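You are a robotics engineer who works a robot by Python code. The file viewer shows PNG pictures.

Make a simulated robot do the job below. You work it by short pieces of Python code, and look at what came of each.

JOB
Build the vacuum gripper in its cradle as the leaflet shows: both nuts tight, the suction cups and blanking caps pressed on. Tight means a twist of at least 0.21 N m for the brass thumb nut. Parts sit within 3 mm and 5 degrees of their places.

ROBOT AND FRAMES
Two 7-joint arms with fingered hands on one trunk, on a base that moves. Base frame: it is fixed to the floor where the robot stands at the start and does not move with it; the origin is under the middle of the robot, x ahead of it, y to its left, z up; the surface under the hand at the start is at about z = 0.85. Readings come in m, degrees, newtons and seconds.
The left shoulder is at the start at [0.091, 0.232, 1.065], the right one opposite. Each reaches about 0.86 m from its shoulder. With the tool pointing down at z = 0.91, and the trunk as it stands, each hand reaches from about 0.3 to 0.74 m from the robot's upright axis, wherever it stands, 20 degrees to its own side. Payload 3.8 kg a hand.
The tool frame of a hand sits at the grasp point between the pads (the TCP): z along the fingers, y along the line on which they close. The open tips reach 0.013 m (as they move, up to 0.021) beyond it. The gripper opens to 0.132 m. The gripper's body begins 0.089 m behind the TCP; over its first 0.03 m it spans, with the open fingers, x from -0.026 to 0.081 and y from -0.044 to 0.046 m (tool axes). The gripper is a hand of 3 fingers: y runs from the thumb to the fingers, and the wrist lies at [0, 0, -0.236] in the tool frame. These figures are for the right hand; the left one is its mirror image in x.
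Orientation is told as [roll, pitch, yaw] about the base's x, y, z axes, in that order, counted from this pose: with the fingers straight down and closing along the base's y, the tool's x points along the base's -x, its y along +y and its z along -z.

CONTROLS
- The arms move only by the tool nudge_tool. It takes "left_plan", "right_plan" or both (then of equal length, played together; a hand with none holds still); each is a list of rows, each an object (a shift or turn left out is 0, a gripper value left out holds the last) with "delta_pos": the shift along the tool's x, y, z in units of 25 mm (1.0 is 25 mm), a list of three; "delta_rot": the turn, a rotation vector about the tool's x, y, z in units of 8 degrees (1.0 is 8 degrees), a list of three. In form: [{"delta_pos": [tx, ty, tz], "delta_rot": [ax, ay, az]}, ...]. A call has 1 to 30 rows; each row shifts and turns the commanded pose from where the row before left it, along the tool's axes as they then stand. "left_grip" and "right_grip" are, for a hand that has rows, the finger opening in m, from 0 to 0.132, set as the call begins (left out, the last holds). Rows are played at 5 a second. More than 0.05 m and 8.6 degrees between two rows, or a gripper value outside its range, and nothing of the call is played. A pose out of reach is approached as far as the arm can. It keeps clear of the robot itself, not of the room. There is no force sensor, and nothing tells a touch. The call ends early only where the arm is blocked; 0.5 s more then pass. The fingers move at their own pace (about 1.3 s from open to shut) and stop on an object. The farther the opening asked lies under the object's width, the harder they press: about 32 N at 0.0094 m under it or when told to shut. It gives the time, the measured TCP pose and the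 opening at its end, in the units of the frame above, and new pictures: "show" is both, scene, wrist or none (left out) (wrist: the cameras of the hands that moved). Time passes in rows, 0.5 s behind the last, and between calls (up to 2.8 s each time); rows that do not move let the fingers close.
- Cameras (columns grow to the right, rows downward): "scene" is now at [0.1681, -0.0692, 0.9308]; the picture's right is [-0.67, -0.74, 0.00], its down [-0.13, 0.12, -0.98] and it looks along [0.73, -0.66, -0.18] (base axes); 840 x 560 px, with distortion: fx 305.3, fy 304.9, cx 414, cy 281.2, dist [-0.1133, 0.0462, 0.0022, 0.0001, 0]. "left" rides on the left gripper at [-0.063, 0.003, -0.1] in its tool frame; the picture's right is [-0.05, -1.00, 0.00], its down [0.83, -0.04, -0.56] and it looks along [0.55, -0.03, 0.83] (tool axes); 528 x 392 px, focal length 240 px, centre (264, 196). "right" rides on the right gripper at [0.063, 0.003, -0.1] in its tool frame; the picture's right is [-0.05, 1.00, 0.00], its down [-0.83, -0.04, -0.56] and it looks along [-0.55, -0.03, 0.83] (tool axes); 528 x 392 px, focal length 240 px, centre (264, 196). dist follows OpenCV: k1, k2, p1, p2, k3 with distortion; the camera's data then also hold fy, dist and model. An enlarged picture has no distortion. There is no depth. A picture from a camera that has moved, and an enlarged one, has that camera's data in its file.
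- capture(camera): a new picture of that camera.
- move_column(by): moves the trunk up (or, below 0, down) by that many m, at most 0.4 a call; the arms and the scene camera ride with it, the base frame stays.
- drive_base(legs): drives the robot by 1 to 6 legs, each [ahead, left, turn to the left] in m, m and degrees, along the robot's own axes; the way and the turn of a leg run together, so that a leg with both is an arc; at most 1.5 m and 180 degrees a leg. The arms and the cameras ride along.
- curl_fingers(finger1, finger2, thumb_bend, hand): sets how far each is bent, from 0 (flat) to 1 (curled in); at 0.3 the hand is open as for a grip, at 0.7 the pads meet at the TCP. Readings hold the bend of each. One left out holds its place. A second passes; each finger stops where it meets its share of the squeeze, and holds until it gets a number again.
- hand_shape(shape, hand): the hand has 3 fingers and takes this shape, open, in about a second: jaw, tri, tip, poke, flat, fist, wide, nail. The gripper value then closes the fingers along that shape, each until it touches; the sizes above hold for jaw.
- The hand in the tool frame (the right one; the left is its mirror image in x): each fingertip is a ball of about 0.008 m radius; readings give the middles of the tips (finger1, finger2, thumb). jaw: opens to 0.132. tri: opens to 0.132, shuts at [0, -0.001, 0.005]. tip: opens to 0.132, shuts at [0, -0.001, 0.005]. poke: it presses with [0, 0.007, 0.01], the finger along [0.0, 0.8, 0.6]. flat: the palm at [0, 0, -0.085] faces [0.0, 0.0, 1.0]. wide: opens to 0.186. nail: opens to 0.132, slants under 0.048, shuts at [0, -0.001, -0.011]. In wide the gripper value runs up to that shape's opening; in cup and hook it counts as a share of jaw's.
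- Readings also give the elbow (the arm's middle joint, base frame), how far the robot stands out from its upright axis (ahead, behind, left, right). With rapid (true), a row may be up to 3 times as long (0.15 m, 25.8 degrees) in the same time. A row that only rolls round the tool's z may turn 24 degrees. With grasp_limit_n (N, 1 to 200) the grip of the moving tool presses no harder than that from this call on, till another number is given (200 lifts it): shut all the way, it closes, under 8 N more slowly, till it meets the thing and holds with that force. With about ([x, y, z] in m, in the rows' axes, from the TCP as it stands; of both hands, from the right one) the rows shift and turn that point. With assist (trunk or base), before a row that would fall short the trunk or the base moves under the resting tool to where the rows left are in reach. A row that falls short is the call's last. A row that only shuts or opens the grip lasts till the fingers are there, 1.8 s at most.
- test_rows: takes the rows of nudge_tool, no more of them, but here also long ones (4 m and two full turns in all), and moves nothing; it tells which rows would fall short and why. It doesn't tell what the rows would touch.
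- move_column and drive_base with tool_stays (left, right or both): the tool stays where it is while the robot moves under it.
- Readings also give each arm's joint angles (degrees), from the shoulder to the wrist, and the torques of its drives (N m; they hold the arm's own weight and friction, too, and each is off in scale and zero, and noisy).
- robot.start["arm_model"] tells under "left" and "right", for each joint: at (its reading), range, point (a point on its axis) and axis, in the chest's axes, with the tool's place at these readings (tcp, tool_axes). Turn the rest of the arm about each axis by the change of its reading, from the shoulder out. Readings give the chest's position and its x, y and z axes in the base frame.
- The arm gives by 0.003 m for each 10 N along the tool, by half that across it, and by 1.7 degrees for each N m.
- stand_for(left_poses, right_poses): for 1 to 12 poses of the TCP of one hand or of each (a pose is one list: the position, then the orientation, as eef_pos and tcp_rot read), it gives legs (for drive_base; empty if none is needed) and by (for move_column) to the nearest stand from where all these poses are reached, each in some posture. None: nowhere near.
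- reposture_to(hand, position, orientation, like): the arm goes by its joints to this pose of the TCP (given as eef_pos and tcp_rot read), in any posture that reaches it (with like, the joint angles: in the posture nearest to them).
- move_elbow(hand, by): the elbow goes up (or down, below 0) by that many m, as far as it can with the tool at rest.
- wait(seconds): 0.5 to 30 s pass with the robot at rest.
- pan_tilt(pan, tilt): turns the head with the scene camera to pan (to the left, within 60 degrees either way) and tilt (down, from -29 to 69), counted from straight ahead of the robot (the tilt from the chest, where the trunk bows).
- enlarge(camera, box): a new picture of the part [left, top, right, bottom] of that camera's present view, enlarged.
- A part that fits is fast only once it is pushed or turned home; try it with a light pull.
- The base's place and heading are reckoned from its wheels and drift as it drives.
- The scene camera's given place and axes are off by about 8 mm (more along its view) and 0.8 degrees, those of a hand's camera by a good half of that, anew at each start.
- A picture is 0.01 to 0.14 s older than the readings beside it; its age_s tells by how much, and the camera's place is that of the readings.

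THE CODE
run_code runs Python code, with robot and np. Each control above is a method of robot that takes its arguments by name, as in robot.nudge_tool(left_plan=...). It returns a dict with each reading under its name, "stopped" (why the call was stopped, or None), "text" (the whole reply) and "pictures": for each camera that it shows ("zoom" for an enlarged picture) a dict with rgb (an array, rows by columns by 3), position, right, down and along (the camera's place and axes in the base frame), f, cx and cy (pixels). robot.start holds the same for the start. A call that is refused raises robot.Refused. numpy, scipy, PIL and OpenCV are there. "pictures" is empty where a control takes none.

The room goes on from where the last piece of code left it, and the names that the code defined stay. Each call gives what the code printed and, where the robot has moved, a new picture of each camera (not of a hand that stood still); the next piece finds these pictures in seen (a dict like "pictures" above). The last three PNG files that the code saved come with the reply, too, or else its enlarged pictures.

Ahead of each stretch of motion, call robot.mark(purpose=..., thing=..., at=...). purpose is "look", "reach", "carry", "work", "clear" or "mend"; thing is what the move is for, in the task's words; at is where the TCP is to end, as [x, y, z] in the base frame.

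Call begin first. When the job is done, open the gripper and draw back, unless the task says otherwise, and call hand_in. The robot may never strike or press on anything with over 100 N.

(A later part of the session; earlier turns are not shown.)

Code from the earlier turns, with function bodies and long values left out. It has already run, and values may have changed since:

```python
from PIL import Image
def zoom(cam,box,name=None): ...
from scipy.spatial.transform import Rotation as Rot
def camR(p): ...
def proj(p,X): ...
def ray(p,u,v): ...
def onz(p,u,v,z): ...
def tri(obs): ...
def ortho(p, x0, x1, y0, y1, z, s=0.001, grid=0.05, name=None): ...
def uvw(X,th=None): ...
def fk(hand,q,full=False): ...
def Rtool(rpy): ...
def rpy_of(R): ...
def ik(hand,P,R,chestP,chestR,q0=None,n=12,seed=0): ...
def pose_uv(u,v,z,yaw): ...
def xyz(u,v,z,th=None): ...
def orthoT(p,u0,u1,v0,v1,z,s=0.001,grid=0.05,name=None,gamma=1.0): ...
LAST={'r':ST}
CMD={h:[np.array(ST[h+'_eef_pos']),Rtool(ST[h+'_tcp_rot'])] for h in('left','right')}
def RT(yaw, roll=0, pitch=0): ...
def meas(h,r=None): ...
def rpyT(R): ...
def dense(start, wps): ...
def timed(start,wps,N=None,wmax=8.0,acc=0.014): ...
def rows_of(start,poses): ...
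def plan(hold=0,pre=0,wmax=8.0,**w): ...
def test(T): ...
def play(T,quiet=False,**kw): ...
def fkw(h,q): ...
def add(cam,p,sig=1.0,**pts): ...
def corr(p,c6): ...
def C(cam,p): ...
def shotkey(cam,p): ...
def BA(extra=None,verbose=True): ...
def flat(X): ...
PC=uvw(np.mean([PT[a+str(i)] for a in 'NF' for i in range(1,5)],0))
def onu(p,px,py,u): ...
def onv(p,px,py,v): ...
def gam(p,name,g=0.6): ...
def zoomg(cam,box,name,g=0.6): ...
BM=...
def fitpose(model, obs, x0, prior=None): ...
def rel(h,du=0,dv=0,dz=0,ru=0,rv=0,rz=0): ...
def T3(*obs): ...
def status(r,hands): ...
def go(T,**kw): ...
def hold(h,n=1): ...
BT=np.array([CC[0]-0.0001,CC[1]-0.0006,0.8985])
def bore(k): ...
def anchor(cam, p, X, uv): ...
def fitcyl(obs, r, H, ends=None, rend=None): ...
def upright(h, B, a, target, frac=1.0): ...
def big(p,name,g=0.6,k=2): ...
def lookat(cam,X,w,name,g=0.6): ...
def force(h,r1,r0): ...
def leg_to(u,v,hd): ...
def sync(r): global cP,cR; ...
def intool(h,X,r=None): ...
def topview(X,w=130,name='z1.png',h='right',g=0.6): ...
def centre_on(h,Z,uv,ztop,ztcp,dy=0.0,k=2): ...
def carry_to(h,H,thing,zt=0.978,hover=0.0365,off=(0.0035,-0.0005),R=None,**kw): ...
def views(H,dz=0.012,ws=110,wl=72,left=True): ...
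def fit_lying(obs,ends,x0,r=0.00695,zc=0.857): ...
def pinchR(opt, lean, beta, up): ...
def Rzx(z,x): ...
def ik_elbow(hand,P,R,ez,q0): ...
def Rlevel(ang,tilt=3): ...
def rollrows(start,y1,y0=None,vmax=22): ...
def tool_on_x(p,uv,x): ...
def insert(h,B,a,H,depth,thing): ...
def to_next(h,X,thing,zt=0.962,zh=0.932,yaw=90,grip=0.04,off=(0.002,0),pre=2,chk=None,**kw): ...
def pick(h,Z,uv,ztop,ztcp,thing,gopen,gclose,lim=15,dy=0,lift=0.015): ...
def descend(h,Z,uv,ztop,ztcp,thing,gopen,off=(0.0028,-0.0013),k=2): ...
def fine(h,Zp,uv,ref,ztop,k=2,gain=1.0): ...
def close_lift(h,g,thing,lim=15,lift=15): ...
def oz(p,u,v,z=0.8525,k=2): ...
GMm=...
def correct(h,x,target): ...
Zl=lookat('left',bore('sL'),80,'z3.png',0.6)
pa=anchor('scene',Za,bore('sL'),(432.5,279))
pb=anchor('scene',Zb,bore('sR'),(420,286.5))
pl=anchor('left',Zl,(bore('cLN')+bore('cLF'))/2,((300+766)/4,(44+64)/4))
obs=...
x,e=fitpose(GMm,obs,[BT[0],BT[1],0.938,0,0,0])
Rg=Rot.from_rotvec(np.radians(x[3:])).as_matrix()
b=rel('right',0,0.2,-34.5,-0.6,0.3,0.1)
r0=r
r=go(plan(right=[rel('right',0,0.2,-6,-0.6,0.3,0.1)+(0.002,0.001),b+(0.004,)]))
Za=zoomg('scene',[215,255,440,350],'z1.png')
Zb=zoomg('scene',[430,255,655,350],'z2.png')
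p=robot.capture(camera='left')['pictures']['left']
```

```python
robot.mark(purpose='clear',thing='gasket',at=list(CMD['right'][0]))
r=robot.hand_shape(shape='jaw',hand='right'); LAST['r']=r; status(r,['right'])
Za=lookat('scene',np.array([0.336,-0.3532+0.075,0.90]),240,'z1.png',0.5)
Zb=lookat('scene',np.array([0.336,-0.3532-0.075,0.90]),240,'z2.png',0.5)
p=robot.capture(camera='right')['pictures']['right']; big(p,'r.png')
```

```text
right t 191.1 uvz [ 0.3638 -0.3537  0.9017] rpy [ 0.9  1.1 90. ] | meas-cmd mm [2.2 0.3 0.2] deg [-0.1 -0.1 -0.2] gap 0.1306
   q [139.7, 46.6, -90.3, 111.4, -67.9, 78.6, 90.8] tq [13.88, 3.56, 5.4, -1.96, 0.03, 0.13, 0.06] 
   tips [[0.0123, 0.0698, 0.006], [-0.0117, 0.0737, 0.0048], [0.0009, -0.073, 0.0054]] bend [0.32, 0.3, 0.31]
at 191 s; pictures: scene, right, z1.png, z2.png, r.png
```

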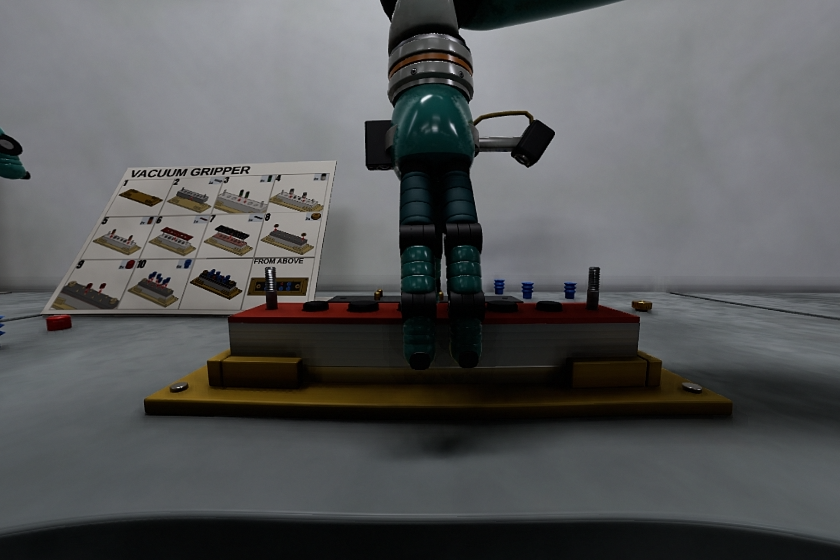

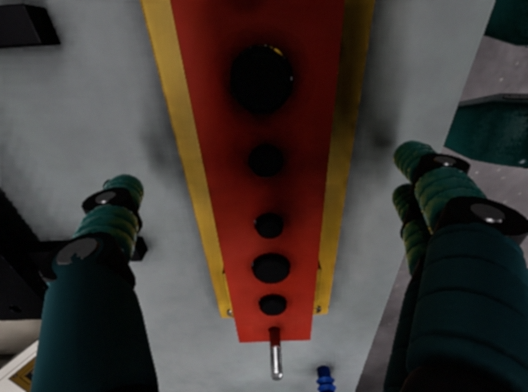

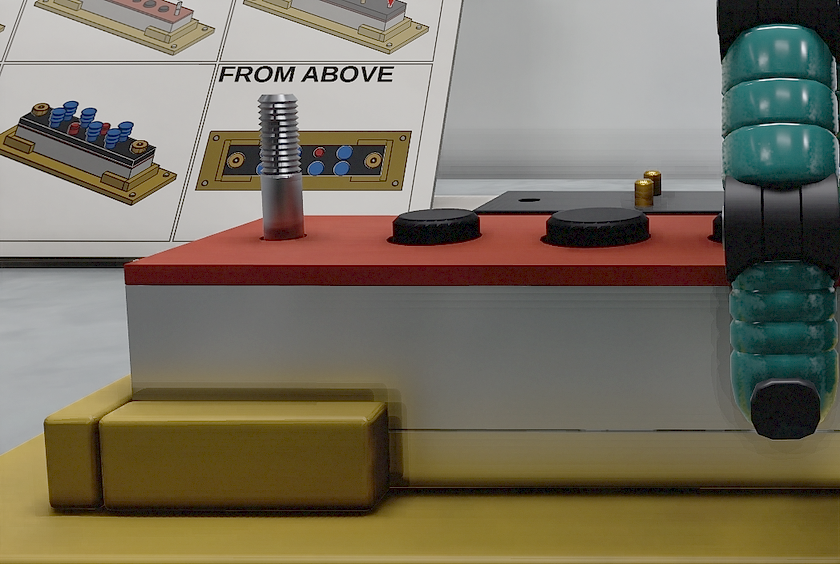

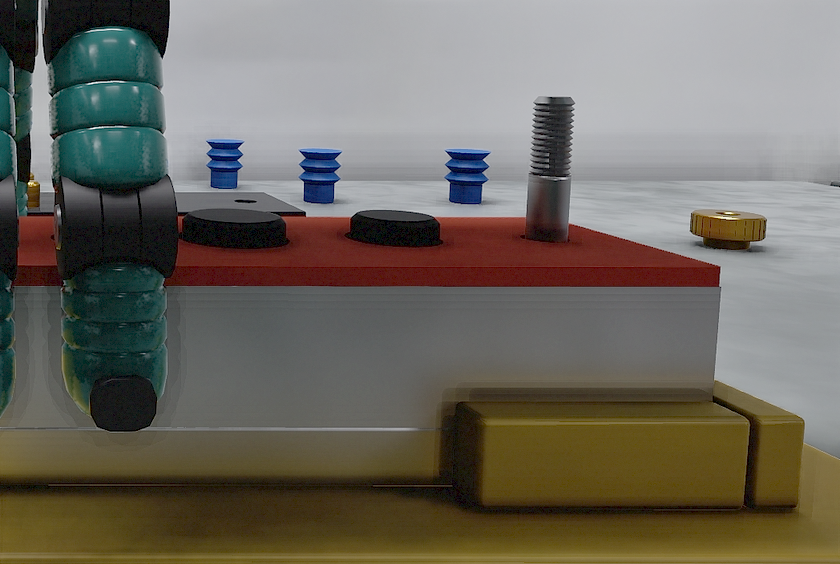

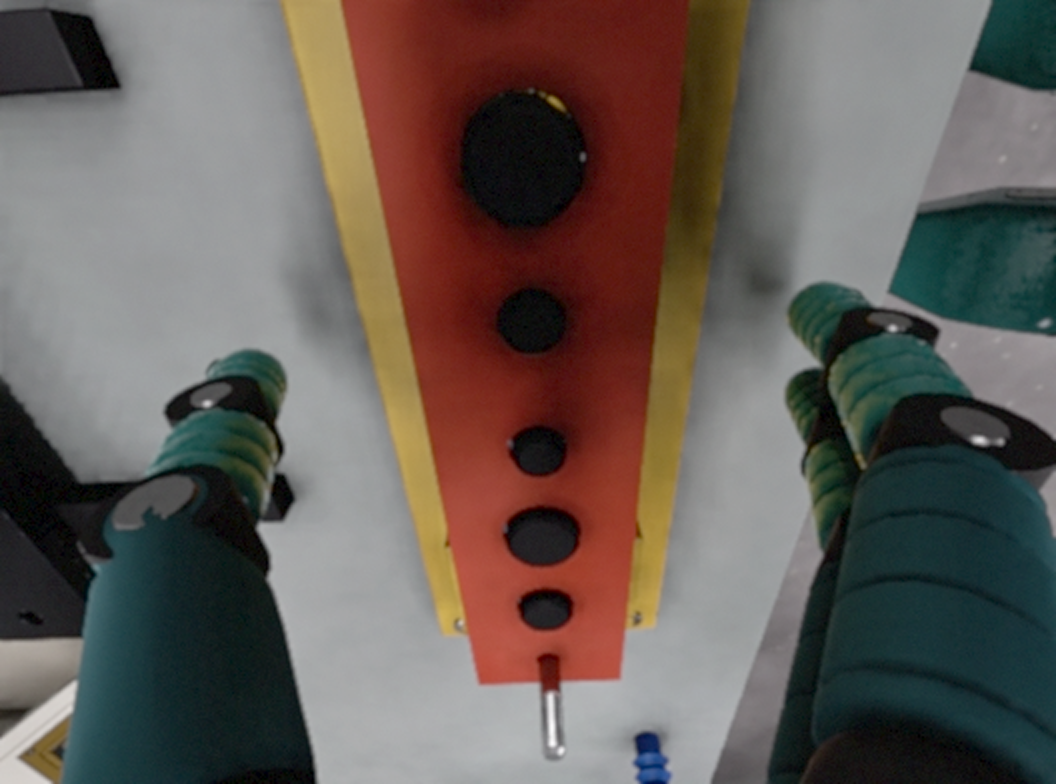

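```python
print(PC)
h='right'
P=uvw(CMD[h][0]); tg=xyz(PC[0]-0.001,PC[1],0.918)
robot.mark(purpose='reach',thing='plate',at=list(tg))
T=plan(right=[(xyz(P[0],P[1],0.952),RT(90),0.02,0.025),(xyz(PC[0]-0.001,PC[1],0.952),RT(90),0.045,0.03),(tg,RT(90),0.02)])
print(len(T[h]),[uvw(t[0]).round(3).tolist() for t in T[h]])
r=go(T,right_grip=0.085,grasp_limit_n=200)
p=robot.capture(camera='right')['pictures']['right']; big(p,'r.png',0.5); pR=p
```

```text
[ 0.584  -0.3525  0.8879]
11 [[0.362, -0.354, 0.907], [0.362, -0.354, 0.924], [0.367, -0.354, 0.945], [0.398, -0.354, 0.952], [0.439, -0.354, 0.952], [0.48, -0.353, 0.952], [0.521, -0.353, 0.952], [0.559, -0.353, 0.952], [0.582, -0.353, 0.941], [0.583, -0.352, 0.924], [0.583, -0.352, 0.918]]
right t 193.7 uvz [ 0.5827 -0.3521  0.9183] rpy [ 0.1  0.3 89.9] | meas-cmd mm [-0.3  0.4  0.3] deg [-0.1  0.3  0.1] gap 0.0843
   q [133.6, 29.5, -90.4, 50.2, -69.9, 90.9, 48.5] tq [18.63, 5.78, 4.08, -1.74, -0.09, 0.05, 0.09] 
   tips [[0.0122, 0.0498, 0.0059], [-0.012, 0.0498, 0.0045], [0.0004, -0.0509, 0.0047]] bend [0.45, 0.44, 0.45]
at 194 s; pictures: scene, right, r.png
```

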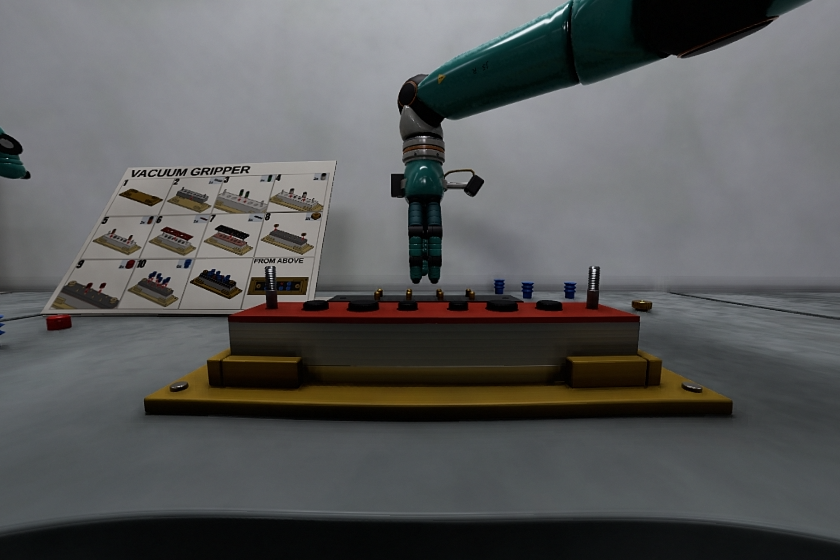

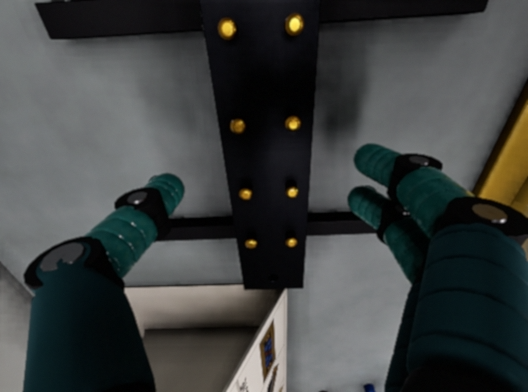

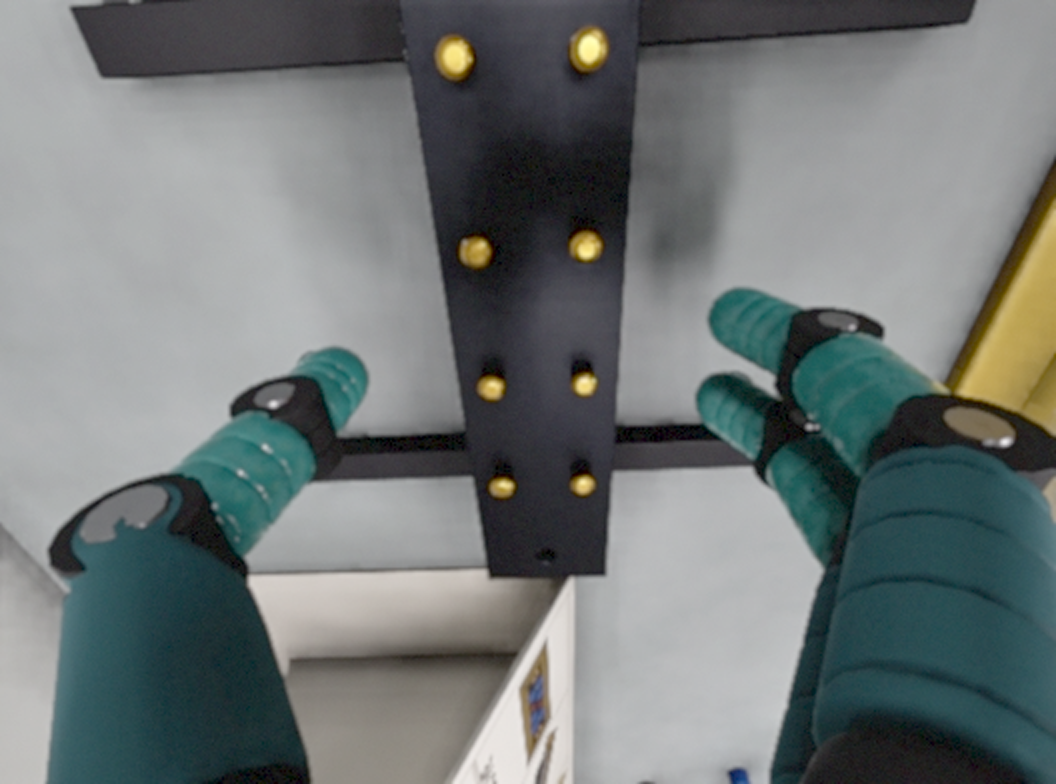

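```python
PM={'s':(0,0.118,0),'sR':(0,-0.118,0),'tLN':(-0.028,0.135,0),'tLF':(0.028,0.135,0),'tRN':(-0.028,-0.135,0),'tRF':(0.028,-0.135,0)}
for i,v in enumerate([0.066,0.022,-0.022,-0.066]):
    PM['N%d'%(i+1)]=(-0.015,v,0.010); PM['F%d'%(i+1)]=(0.015,v,0.010)
pts={'F4':(454,58),'N4':(590,48),'F3':(475,253),'N3':(586,245),'F2':(490,389),'N2':(584,384),'F1':(502,488),'N1':(582,485),'s':(546,555),'tLF':(490,576),'tLN':(605,574)}
pts={k:(v[0]/2,v[1]/2) for k,v in pts.items()}
x,res=fitpose(PM,[(C('right',pR),pts)],[0.584,-0.3525,0.8775,0,0,0],prior=np.array([1,1,0.001,0.3,0.3,10]))
print(x.round(4),res)
print(uvw(meas('right')[0]))
Z=lookat('scene',np.array([0.56,-0.3525,0.88]),200,'z1.png',0.45)
```

```text
[ 0.5832 -0.3528  0.8772 -0.2108 -0.002  -0.0816] [-0.  -0.5 -0.6  0.2  0.5 -0.1 -0.1  1.2  0.5 -0.6 -0.1  0.1  0.  -0.7  0.2 -0.5 -0.1 -0.7 -1.2  1.4  0.9  0.8 -0.  -0.  -0.3 -0.7 -0.  -0. ]
[ 0.5827 -0.3521  0.9183]
at 194 s; pictures: z1.png
```

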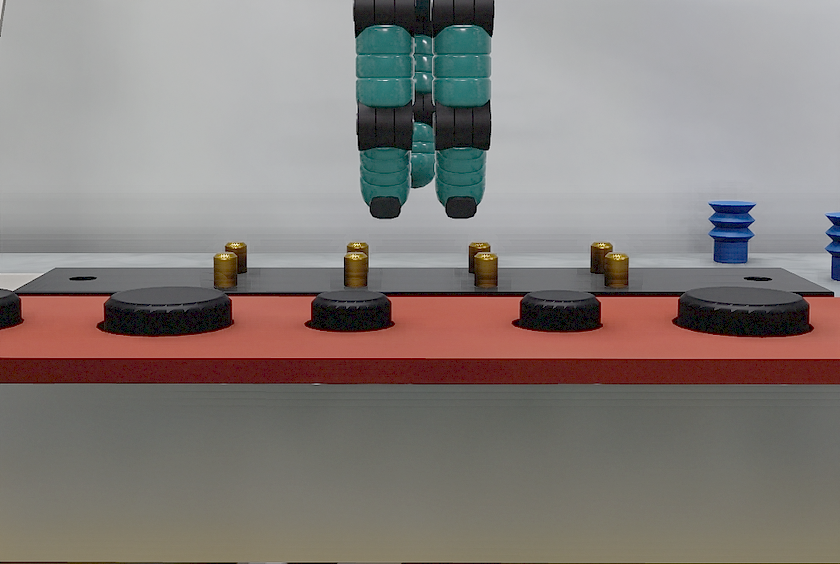

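```python
tg=xyz(0.5835,-0.3528,0.876)
robot.mark(purpose='reach',thing='plate',at=list(tg))
r=go(plan(right=[(tg,RT(90),0.014)]),right_grip=0.075)
r=play(hold('right'),right_grip=0.0,grasp_limit_n=32)
r0=r
robot.mark(purpose='carry',thing='plate',at=list(xyz(BT[0],BT[1],0.951)))
r=go(plan(right=[rel('right',0,0,45)+(0.012,)]))
print(force('right',r,r0))
p=robot.capture(camera='right')['pictures']['right']; big(p,'r.png',0.5); pR=p
Za=lookat('scene',np.array([0.56,-0.3525,0.92]),240,'z1.png',0.45)
```

```text
right t 195.1 uvz [ 0.5855 -0.3532  0.8759] rpy [ 0.   0.3 89.9] | meas-cmd mm [ 2.  -0.4 -0.1] deg [-0.   0.3  0.1] gap 0.0748
   q [129.9, 29.5, -91.4, 52.6, -71.7, 86.6, 49.7] tq [18.45, 5.55, 4.26, -1.53, -0.06, 0.08, 0.07] 
   tips [[0.012, 0.0448, 0.0046], [-0.0122, 0.0451, 0.0057], [-0.0003, -0.0461, 0.004]] bend [0.47, 0.47, 0.48]
right t 196.8 uvz [ 0.5855 -0.3534  0.8755] rpy [ 0.1  0.3 89.9] | meas-cmd mm [ 2.  -0.6 -0.5] deg [-0.1  0.3  0.1] gap 0.0503
   q [129.9, 29.5, -91.4, 52.5, -71.7, 86.7, 49.6] tq [19.09, 4.94, 4.67, -2.26, -0.06, 0.21, 0.0] 
   tips [[0.0125, 0.0343, 0.0052], [-0.0117, 0.0357, 0.0044], [0.0002, -0.0313, 0.0043]] bend [0.54, 0.54, 0.56]
right t 198.1 uvz [ 0.5858 -0.3527  0.9205] rpy [ 0.   0.3 89.9] | meas-cmd mm [ 2.3  0.1 -0.5] deg [-0.   0.3  0.1] gap 0.0503
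   q [133.5, 29.3, -89.9, 49.5, -70.3, 91.3, 48.2] tq [21.23, 6.27, 5.28, -2.76, 0.05, 0.23, 0.0] 
   tips [[0.0125, 0.0343, 0.0052], [-0.0117, 0.0357, 0.0044], [0.0002, -0.0313, 0.0043]] bend [0.54, 0.54, 0.56]
[-0.1 -0.2  3.9]
at 198 s; pictures: scene, right, r.png, z1.png
```

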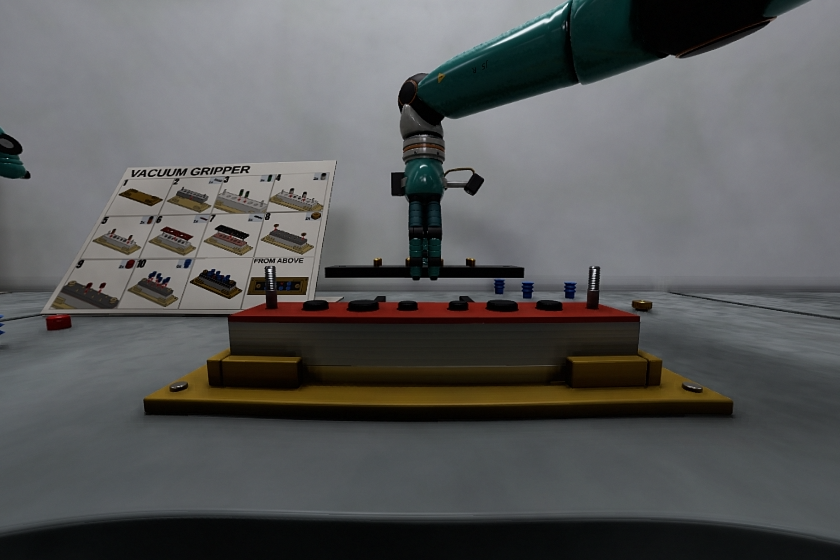

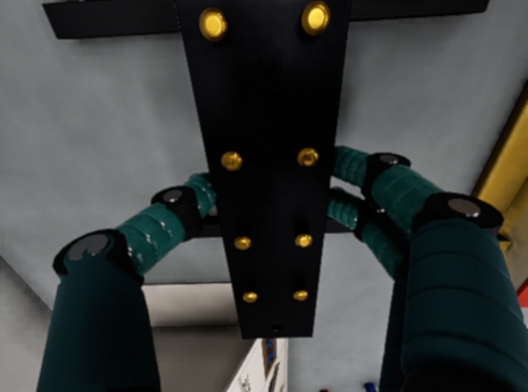

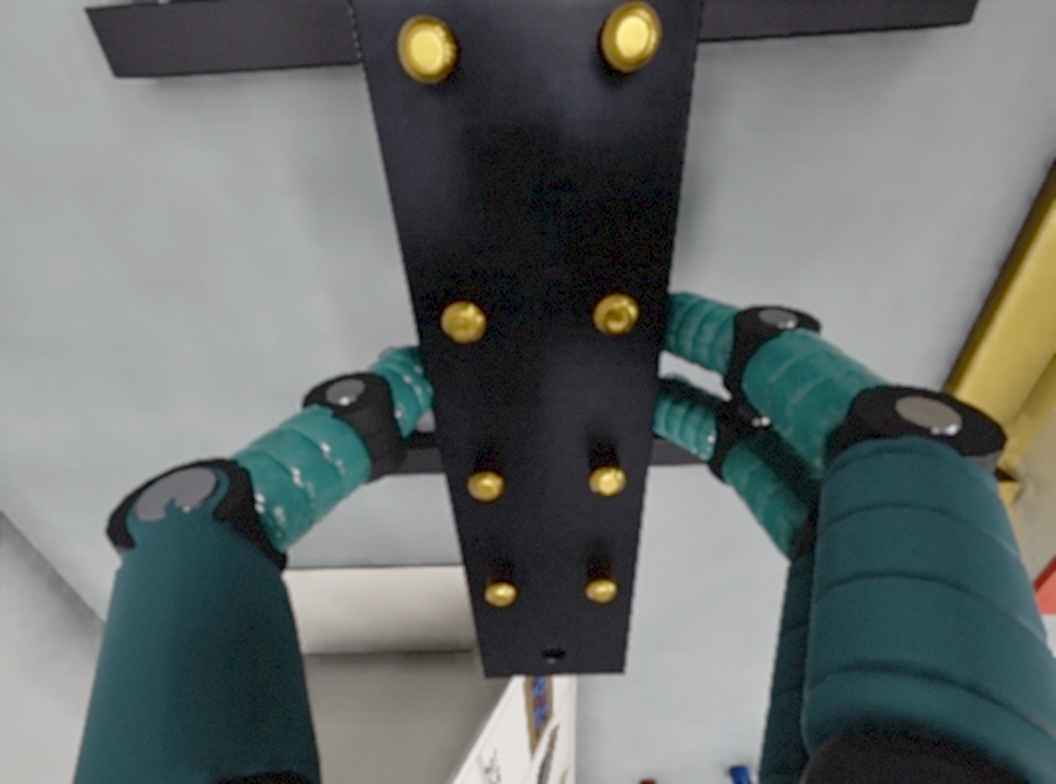

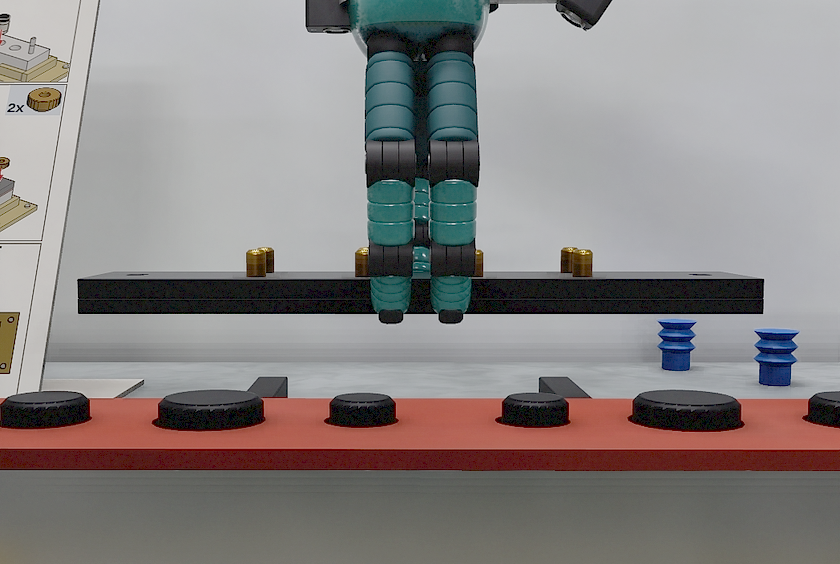

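```python
for k,(a,b) in {'bLN':(-0.028,0.135),'bRN':(-0.028,-0.135),'bLF':(0.028,0.135),'bRF':(0.028,-0.135)}.items(): PM[k]=(a,b,-0.014)
ptsR={'F4':(427,48),'N4':(631,36),'F3':(464,323),'N3':(616,315),'F2':(485,487),'N2':(607,482),'F1':(500,595),'N1':(601,591),'s':(553,654),'tLF':(485,677),'tLN':(624,673)}
ptsR={k:(v[0]/2,v[1]/2) for k,v in ptsR.items()}
ptsS={'tLN':(78,279),'bLN':(78,314),'tRN':(763.5,279),'bRN':(763.5,314),'N1':(256,251),'N4':(582,251),'s':(138,274),'sR':(701,274)}
x,res=fitpose(PM,[(C('right',pR),ptsR),(C('scene',Za),ptsS)],[0.584,-0.3525,0.922,0,0,0])
print(x.round(4),res)
x1,res=fitpose(PM,[(C('right',pR),ptsR)],[0.584,-0.3525,0.922,0,0,0]); print(x1.round(4),res)
print(uvw(meas('right')[0]),uvw(CMD['right'][0]))
```

```text
[ 0.5839 -0.3526  0.9235  0.0458 -1.3995 -0.3261] [-0.3 -2.2  0.9 -2.3 -0.4 -1.1  0.4 -1.1  0.1 -1.   0.1 -1.4 -0.2 -0.7 -0.  -1.  -0.5 -0.8 -1.7  1.   0.2 -0.1 -2.3 -0.5 -1.  -0.2 -0.5 -0.8 -2.
 -0.2 -1.6  0.4 -1.   0.2 -1.7 -0.5 -2.3 -0.7]
[ 0.5838 -0.352   0.9235 -0.0209 -0.6816 -0.208 ] [-0.5  0.3  0.4 -0.1 -0.3  0.1  0.2  0.4  0.2 -0.4  0.2 -0.4  0.1 -0.5  0.2 -0.3 -0.1 -0.6 -1.1  0.7  0.7  0.5]
[ 0.5858 -0.3527  0.9205] [ 0.5835 -0.3528  0.921 ]
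at 198 s; pictures: none, as the robot has not moved
```

```python
xx=np.array([0.5838,-0.3524,0.9235,0,-0.6,-0.25])
Pt,Rt=correct('right',xx,[BT[0],BT[1],0.951])
print(uvw(Pt),rpyT(Rt))
robot.mark(purpose='carry',thing='plate',at=list(Pt))
P=uvw(CMD['right'][0]); Pu=uvw(Pt)
T=plan(right=[(xyz(P[0]-0.03,P[1],0.966),CMD['right'][1],0.025,0.03),(xyz(Pu[0],Pu[1],0.966),Rt,0.035,0.014),(Pt,Rt,0.01)])
print([uvw(t[0]).round(3).tolist() for t in T['right']])
r=go(T)
Za=lookat('scene',np.array([0.35,BT[1]+0.118,0.932]),140,'z1.png',0.45)
Zb=lookat('scene',np.array([0.35,BT[1]-0.118,0.932]),140,'z2.png',0.45)
Zc=lookat('left',np.array([BT[0],BT[1]+0.118,0.93]),100,'z3.png',0.45)
```

```text
[ 0.3635 -0.3536  0.9485] [ 0.6    -0.0013 90.25  ]
[[0.58, -0.353, 0.926], [0.57, -0.353, 0.942], [0.552, -0.353, 0.959], [0.523, -0.353, 0.966], [0.49, -0.353, 0.966], [0.457, -0.353, 0.966], [0.424, -0.353, 0.966], [0.391, -0.353, 0.966], [0.368, -0.354, 0.964], [0.363, -0.354, 0.954], [0.363, -0.354, 0.949]]
right t 200.7 uvz [ 0.3643 -0.3542  0.9494] rpy [ 0.5  0.2 90.4] | meas-cmd mm [ 0.8 -0.6  0.9] deg [ 0.1  0.2 -0.1] gap 0.0502
   q [142.9, 48.6, -86.7, 109.2, -63.4, 83.0, 88.2] tq [15.1, 4.64, 6.75, -3.47, 0.07, 0.16, 0.0] 
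   tips [[0.0125, 0.0343, 0.0052], [-0.0117, 0.0357, 0.0044], [0.0002, -0.0313, 0.0043]] bend [0.54, 0.54, 0.56]
at 201 s; pictures: scene, right, z1.png, z2.png, z3.png
```

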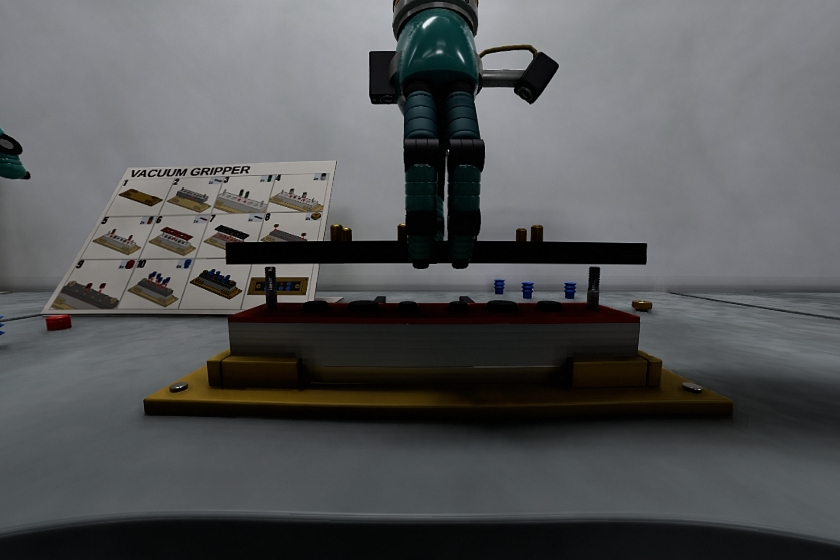

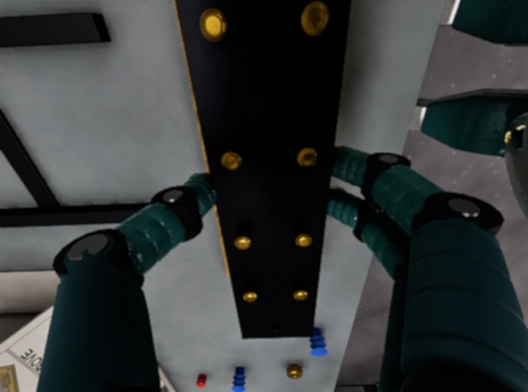

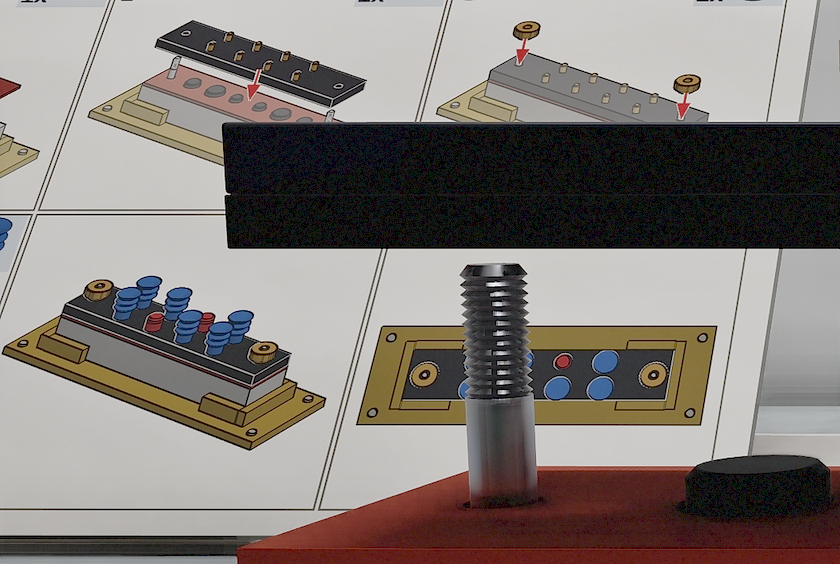

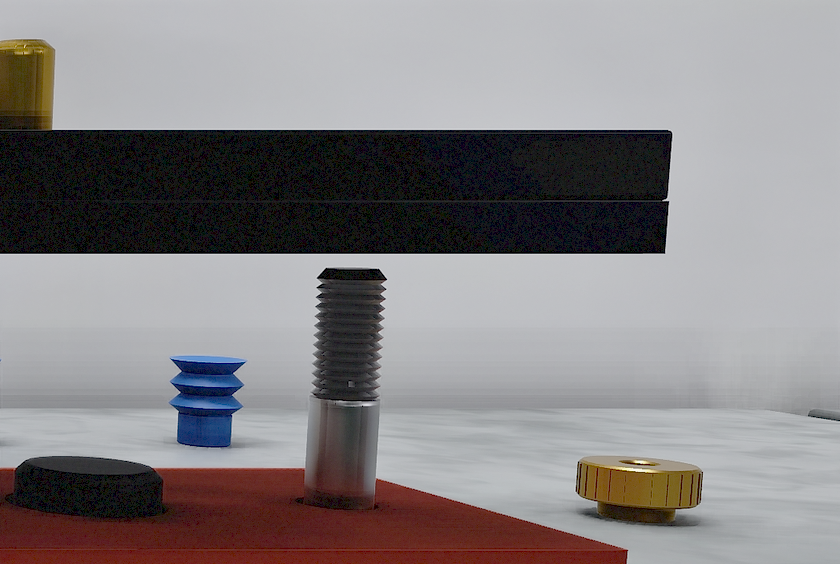

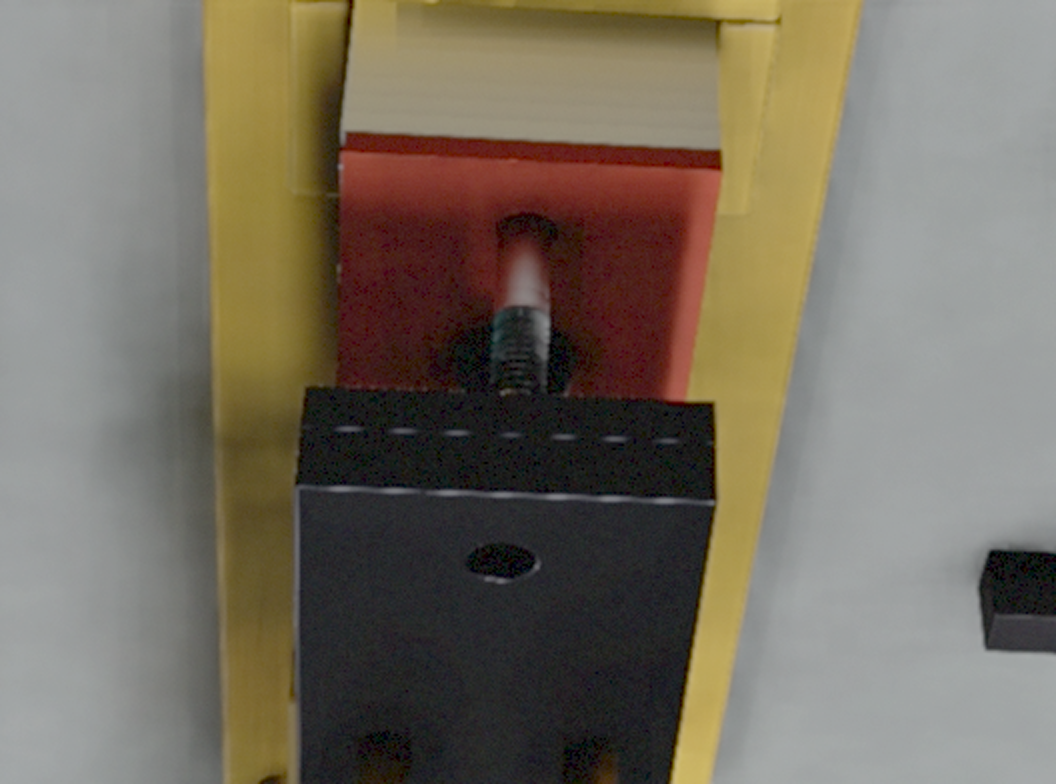

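```python
h2=lambda d:{k:(v[0]/2,v[1]/2) for k,v in d.items()}
A1=C('scene',Za);A2=C('scene',Zb);A3=C('left',Zc)
xp,res=fitpose(PM,[(A1,{'tLN':(222,124),'bLN':(228,248)}),(A2,{'tRN':(672,131),'bRN':(665,253)}),(A3,h2({'bLN':(305,387),'bLF':(713,404),'tLN':(296,486),'tLF':(715,501),'s':(503,562)}))],[BT[0],BT[1],0.951,0,0,0])
print(xp.round(4),res)
BM2=dict(BM); BM2.update({'gLN':(-0.028,0.135,0.004),'gRN':(-0.028,-0.135,0.004),'gLF':(0.028,0.135,0.004)})
xb,res=fitpose(BM2,[(A1,{'sL':(494,265)}),(A2,{'sR':(353,268)}),(A3,h2({'cLN':(343,133),'cLF':(720,150)})),(A1,{'gLN':(238,548)}),(A2,{'gRN':(627,549)})],[*BT,0,0,0])
print(xb.round(4),res)
print(BT)
for k,X in {'sL':bore('sL'),'sR':bore('sR')}.items(): print(k,X,proj(A1 if k=='sL' else A2,xyz(*X)),proj(A3,xyz(*X))*2)
for k in ['cLN','cLF']: print(k,proj(A3,xyz(*bore(k)))*2)
```

```text
[ 0.3629 -0.3562  0.9512  0.1498 -1.0583  0.8708] [-0.4 -4.   2.9 -0.1  2.2 -0.8 -2.2  0.7 -0.8 -4.6  1.5 -2.2 -3.  -3.   1.   0.6 -1.6 -1.6]
[ 0.3635 -0.3543  0.8991  0.1772 -0.9016  0.4452] [-0.1 -3.  -0.7  0.8 -1.2 -4.1 -0.4 -2.   1.4  0.3  0.8 -0.4]
[ 0.3638 -0.3532  0.8985]
sL [ 0.3638 -0.2352  0.9332] [491.2392 268.6184] [525.791  415.9615]
sR [ 0.3638 -0.4712  0.9332] [343.0595 270.484 ] [ 461.9309 1099.6353]
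cLN [350.0752 116.2275]
cLF [728.4726 134.2406]
at 201 s; pictures: none, as the robot has not moved
```

```python
Za=lookat('scene',np.array([0.336,BT[1]+0.13,0.918]),140,'z1.png',0.45)
Zb=lookat('scene',np.array([0.336,BT[1]-0.13,0.918]),140,'z2.png',0.45)
Zc=lookat('left',np.array([BT[0],BT[1]+0.135,0.922]),88,'z3.png',0.45)
A1=C('scene',Za);A2=C('scene',Zb);A3=C('left',Zc)
for k in ['cLN']: print(k,proj(A1,xyz(*bore(k))))
for k in ['cRN']: print(k,proj(A2,xyz(*bore(k))))
```

```text
cLN [398.7984 447.9046]
cRN [447.595  447.8078]
at 201 s; pictures: z1.png, z2.png, z3.png
```

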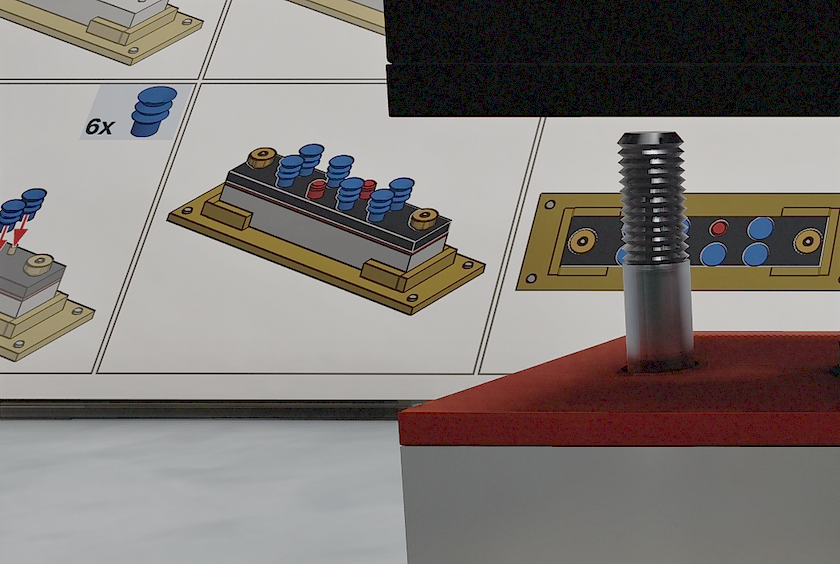

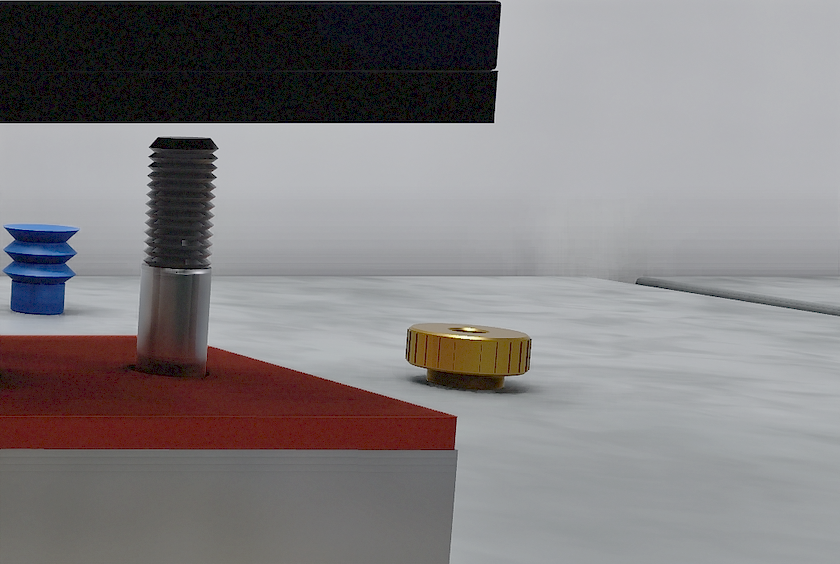

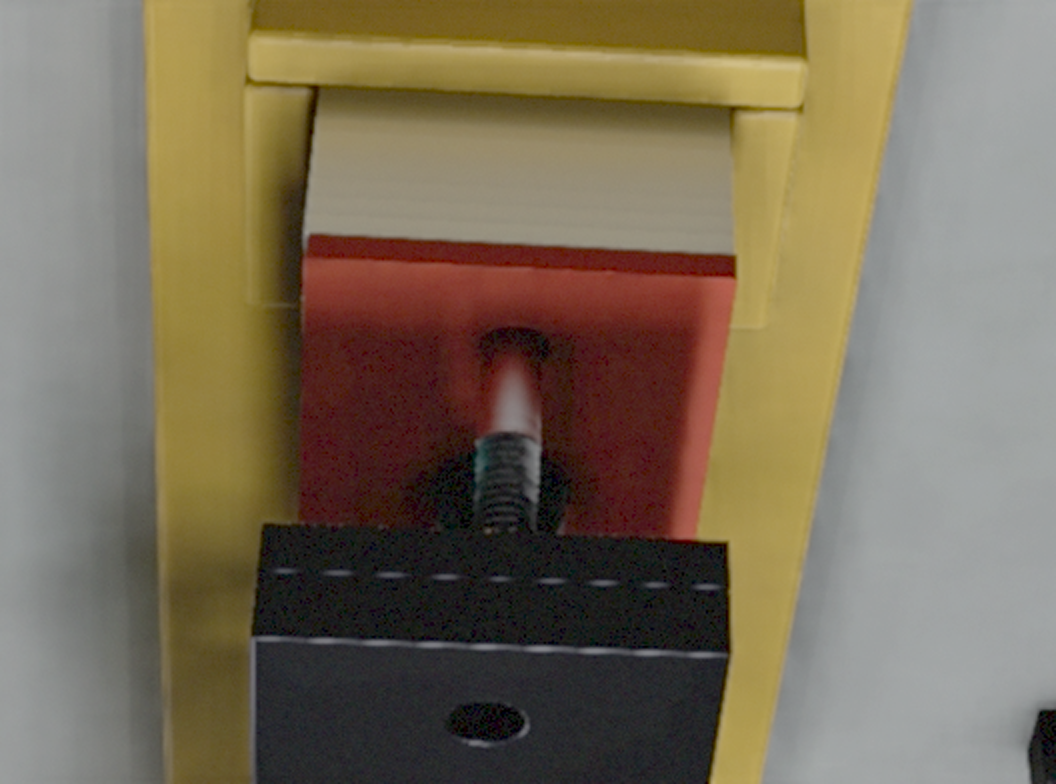

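```python
BM2.update({'sLb':(0,0.118,0.004),'sRb':(0,-0.118,0.004),'sLm':(0,0.118,0.0175)})
xb,res=fitpose(BM2,[(A1,{'sL':(651,133),'cLN':(401,446),'sLb':(660,367)}),(A2,{'sR':(185,138),'cRN':(457,450),'sRb':(172,370)}),(A3,h2({'cLN':(305,235),'cLF':(735,255),'sLm':(508,452)}))],[*BT,0,0,0])
print(xb.round(4),res)
xp,res=fitpose(PM,[(A1,{'bLN':(389,117)}),(A2,{'bRN':(494,123)}),(A3,h2({'bLN':(262,524),'bLF':(727,544),'tLN':(252,635),'tLF':(729,653),'s':(488,722)}))],[BT[0],BT[1],0.951,0,0,0],prior=np.array([1,1,1,10,0.2,10]))
print(xp.round(4),res)
def wp(x,m): return x[:3]+Rot.from_rotvec(np.radians(x[3:])).apply(m)
print('L',(wp(xp,(0,0.118,-0.014))-wp(xb,BM['sL']))*1000,'R',(wp(xp,(0,-0.118,-0.014))-wp(xb,BM['sR']))*1000)
# direct bearings
print(uvw(onu(A1,389,117,0.3358))-uvw(onu(A1,401,446,0.3358)),uvw(onu(A2,494,123,0.3358))-uvw(onu(A2,457,450,0.3358)))
print(uvw(onu(A1,651,133,0.3638))-uvw(onu(A1,660,367,0.3638)),uvw(onu(A2,185,138,0.3638))-uvw(onu(A2,172,370,0.3638)))
vl=BT[1]+0.135
for a in [(262,524),(727,544),(305,235),(735,255),(252,635),(729,653)]: print(uvw(onv(A3,a[0]/2,a[1]/2,vl)))
```

```text
[ 0.3631 -0.3543  0.899   0.2042 -0.5364  0.3491] [ 0.3 -2.4  0.6 -0.7  2.8 -3.2  0.9  1.5  0.7 -0.1 -1.4 -1.2 -1.6 -4.1 -1.5 -2.9 -1.4 -6.5]
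[ 0.3628 -0.3562  0.9511  0.2199 -0.4519  0.7857] [ 2.2 -4.   0.2  0.  -0.8 -3.7  1.2 -3.5 -2.8 -1.   1.5  0.3 -1.6 -1.  -0.  -0.   0.   0.  -2.3  0.1]
L [-0.7881 -1.707   3.4913] R [ 1.0098 -1.6889  3.4326]
[ 0.0004 -0.001   0.0381] [ 0.0005 -0.0014  0.0382]
[ 0.0001 -0.0003  0.031 ] [-0.     0.     0.031]
[ 0.3877 -0.0924  0.9403]
[ 0.4394 -0.0738  0.9403]
[ 0.389  -0.0919  0.9013]
[ 0.4414 -0.0731  0.9012]
[ 0.388  -0.0923  0.9535]
[ 0.4392 -0.0739  0.9532]
at 201 s; pictures: none, as the robot has not moved
```

```python
print((onu(A1,389,117,0.3358)-onu(A1,401,446,0.3358))*1000,(onu(A2,494,123,0.3358)-onu(A2,457,450,0.3358))*1000)
print((onu(A1,651,133,0.3638)-onu(A1,660,367,0.3638))*1000,(onu(A2,185,138,0.3638)-onu(A2,172,370,0.3638))*1000)
for a in [(262,524),(727,544),(305,235),(735,255),(252,635),(729,653)]: print(onv(A3,a[0]/2,a[1]/2,vl))
for a in [(513,400),(508,452),(504,520),(488,722)]: print(onv(A3,a[0]/2,a[1]/2,vl-0.017))
print(uvw(A1['position']))
```

```text
[ 0.     -1.0374 38.1335] [ 0.     -1.435  38.1857]
[ 0.     -0.3088 31.0111] [ 0.      0.0373 31.0413]
[ 0.3335 -0.2182  0.9403]
[ 0.3884 -0.2182  0.9403]
[ 0.3349 -0.2182  0.9013]
[ 0.3905 -0.2182  0.9012]
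[ 0.3338 -0.2182  0.9535]
[ 0.3883 -0.2182  0.9532]
[ 0.363  -0.2352  0.9122]
[ 0.3626 -0.2352  0.9194]
[ 0.3624 -0.2352  0.9285]
[ 0.3615 -0.2352  0.9533]
[ 0.1477 -0.3417  0.9438]
at 201 s; pictures: none, as the robot has not moved
```

```python
r0=LAST['r']
a=rel('right',0.55,1.6,-1.0,0,0.2,-0.35); b=rel('right',0.55,1.6,-10,0,0.2,-0.35)
robot.mark(purpose='work',thing='plate',at=list(rel('right',0.55,1.6,-34)[0]))
r=go(plan(right=[a+(0.0012,0.0003),b+(0.0016,)]))
print(force('right',r,r0))
Za=lookat('scene',np.array([0.336,BT[1]+0.13,0.922]),140,'z1.png',0.45)
Zb=lookat('scene',np.array([0.336,BT[1]-0.13,0.922]),140,'z2.png',0.45)
Zc=lookat('left',np.array([BT[0],BT[1]+0.135,0.922]),88,'z3.png',0.45)
```

```text
right t 202.6 uvz [ 0.3659 -0.3514  0.9389] rpy [ 0.7  0.2 89.9] | meas-cmd mm [1.9 0.6 0.4] deg [0.1 0.2 0. ] gap 0.0502
   q [142.0, 47.8, -87.3, 109.3, -64.6, 82.0, 89.1] tq [15.62, 4.07, 6.98, -3.65, -0.2, -0.34, 0.07] 
   tips [[0.0125, 0.0343, 0.0052], [-0.0117, 0.0357, 0.0044], [0.0002, -0.0313, 0.0043]] bend [0.54, 0.54, 0.56]
[ 1.   2.1 -0.6]
at 203 s; pictures: scene, right, z1.png, z2.png, z3.png
```

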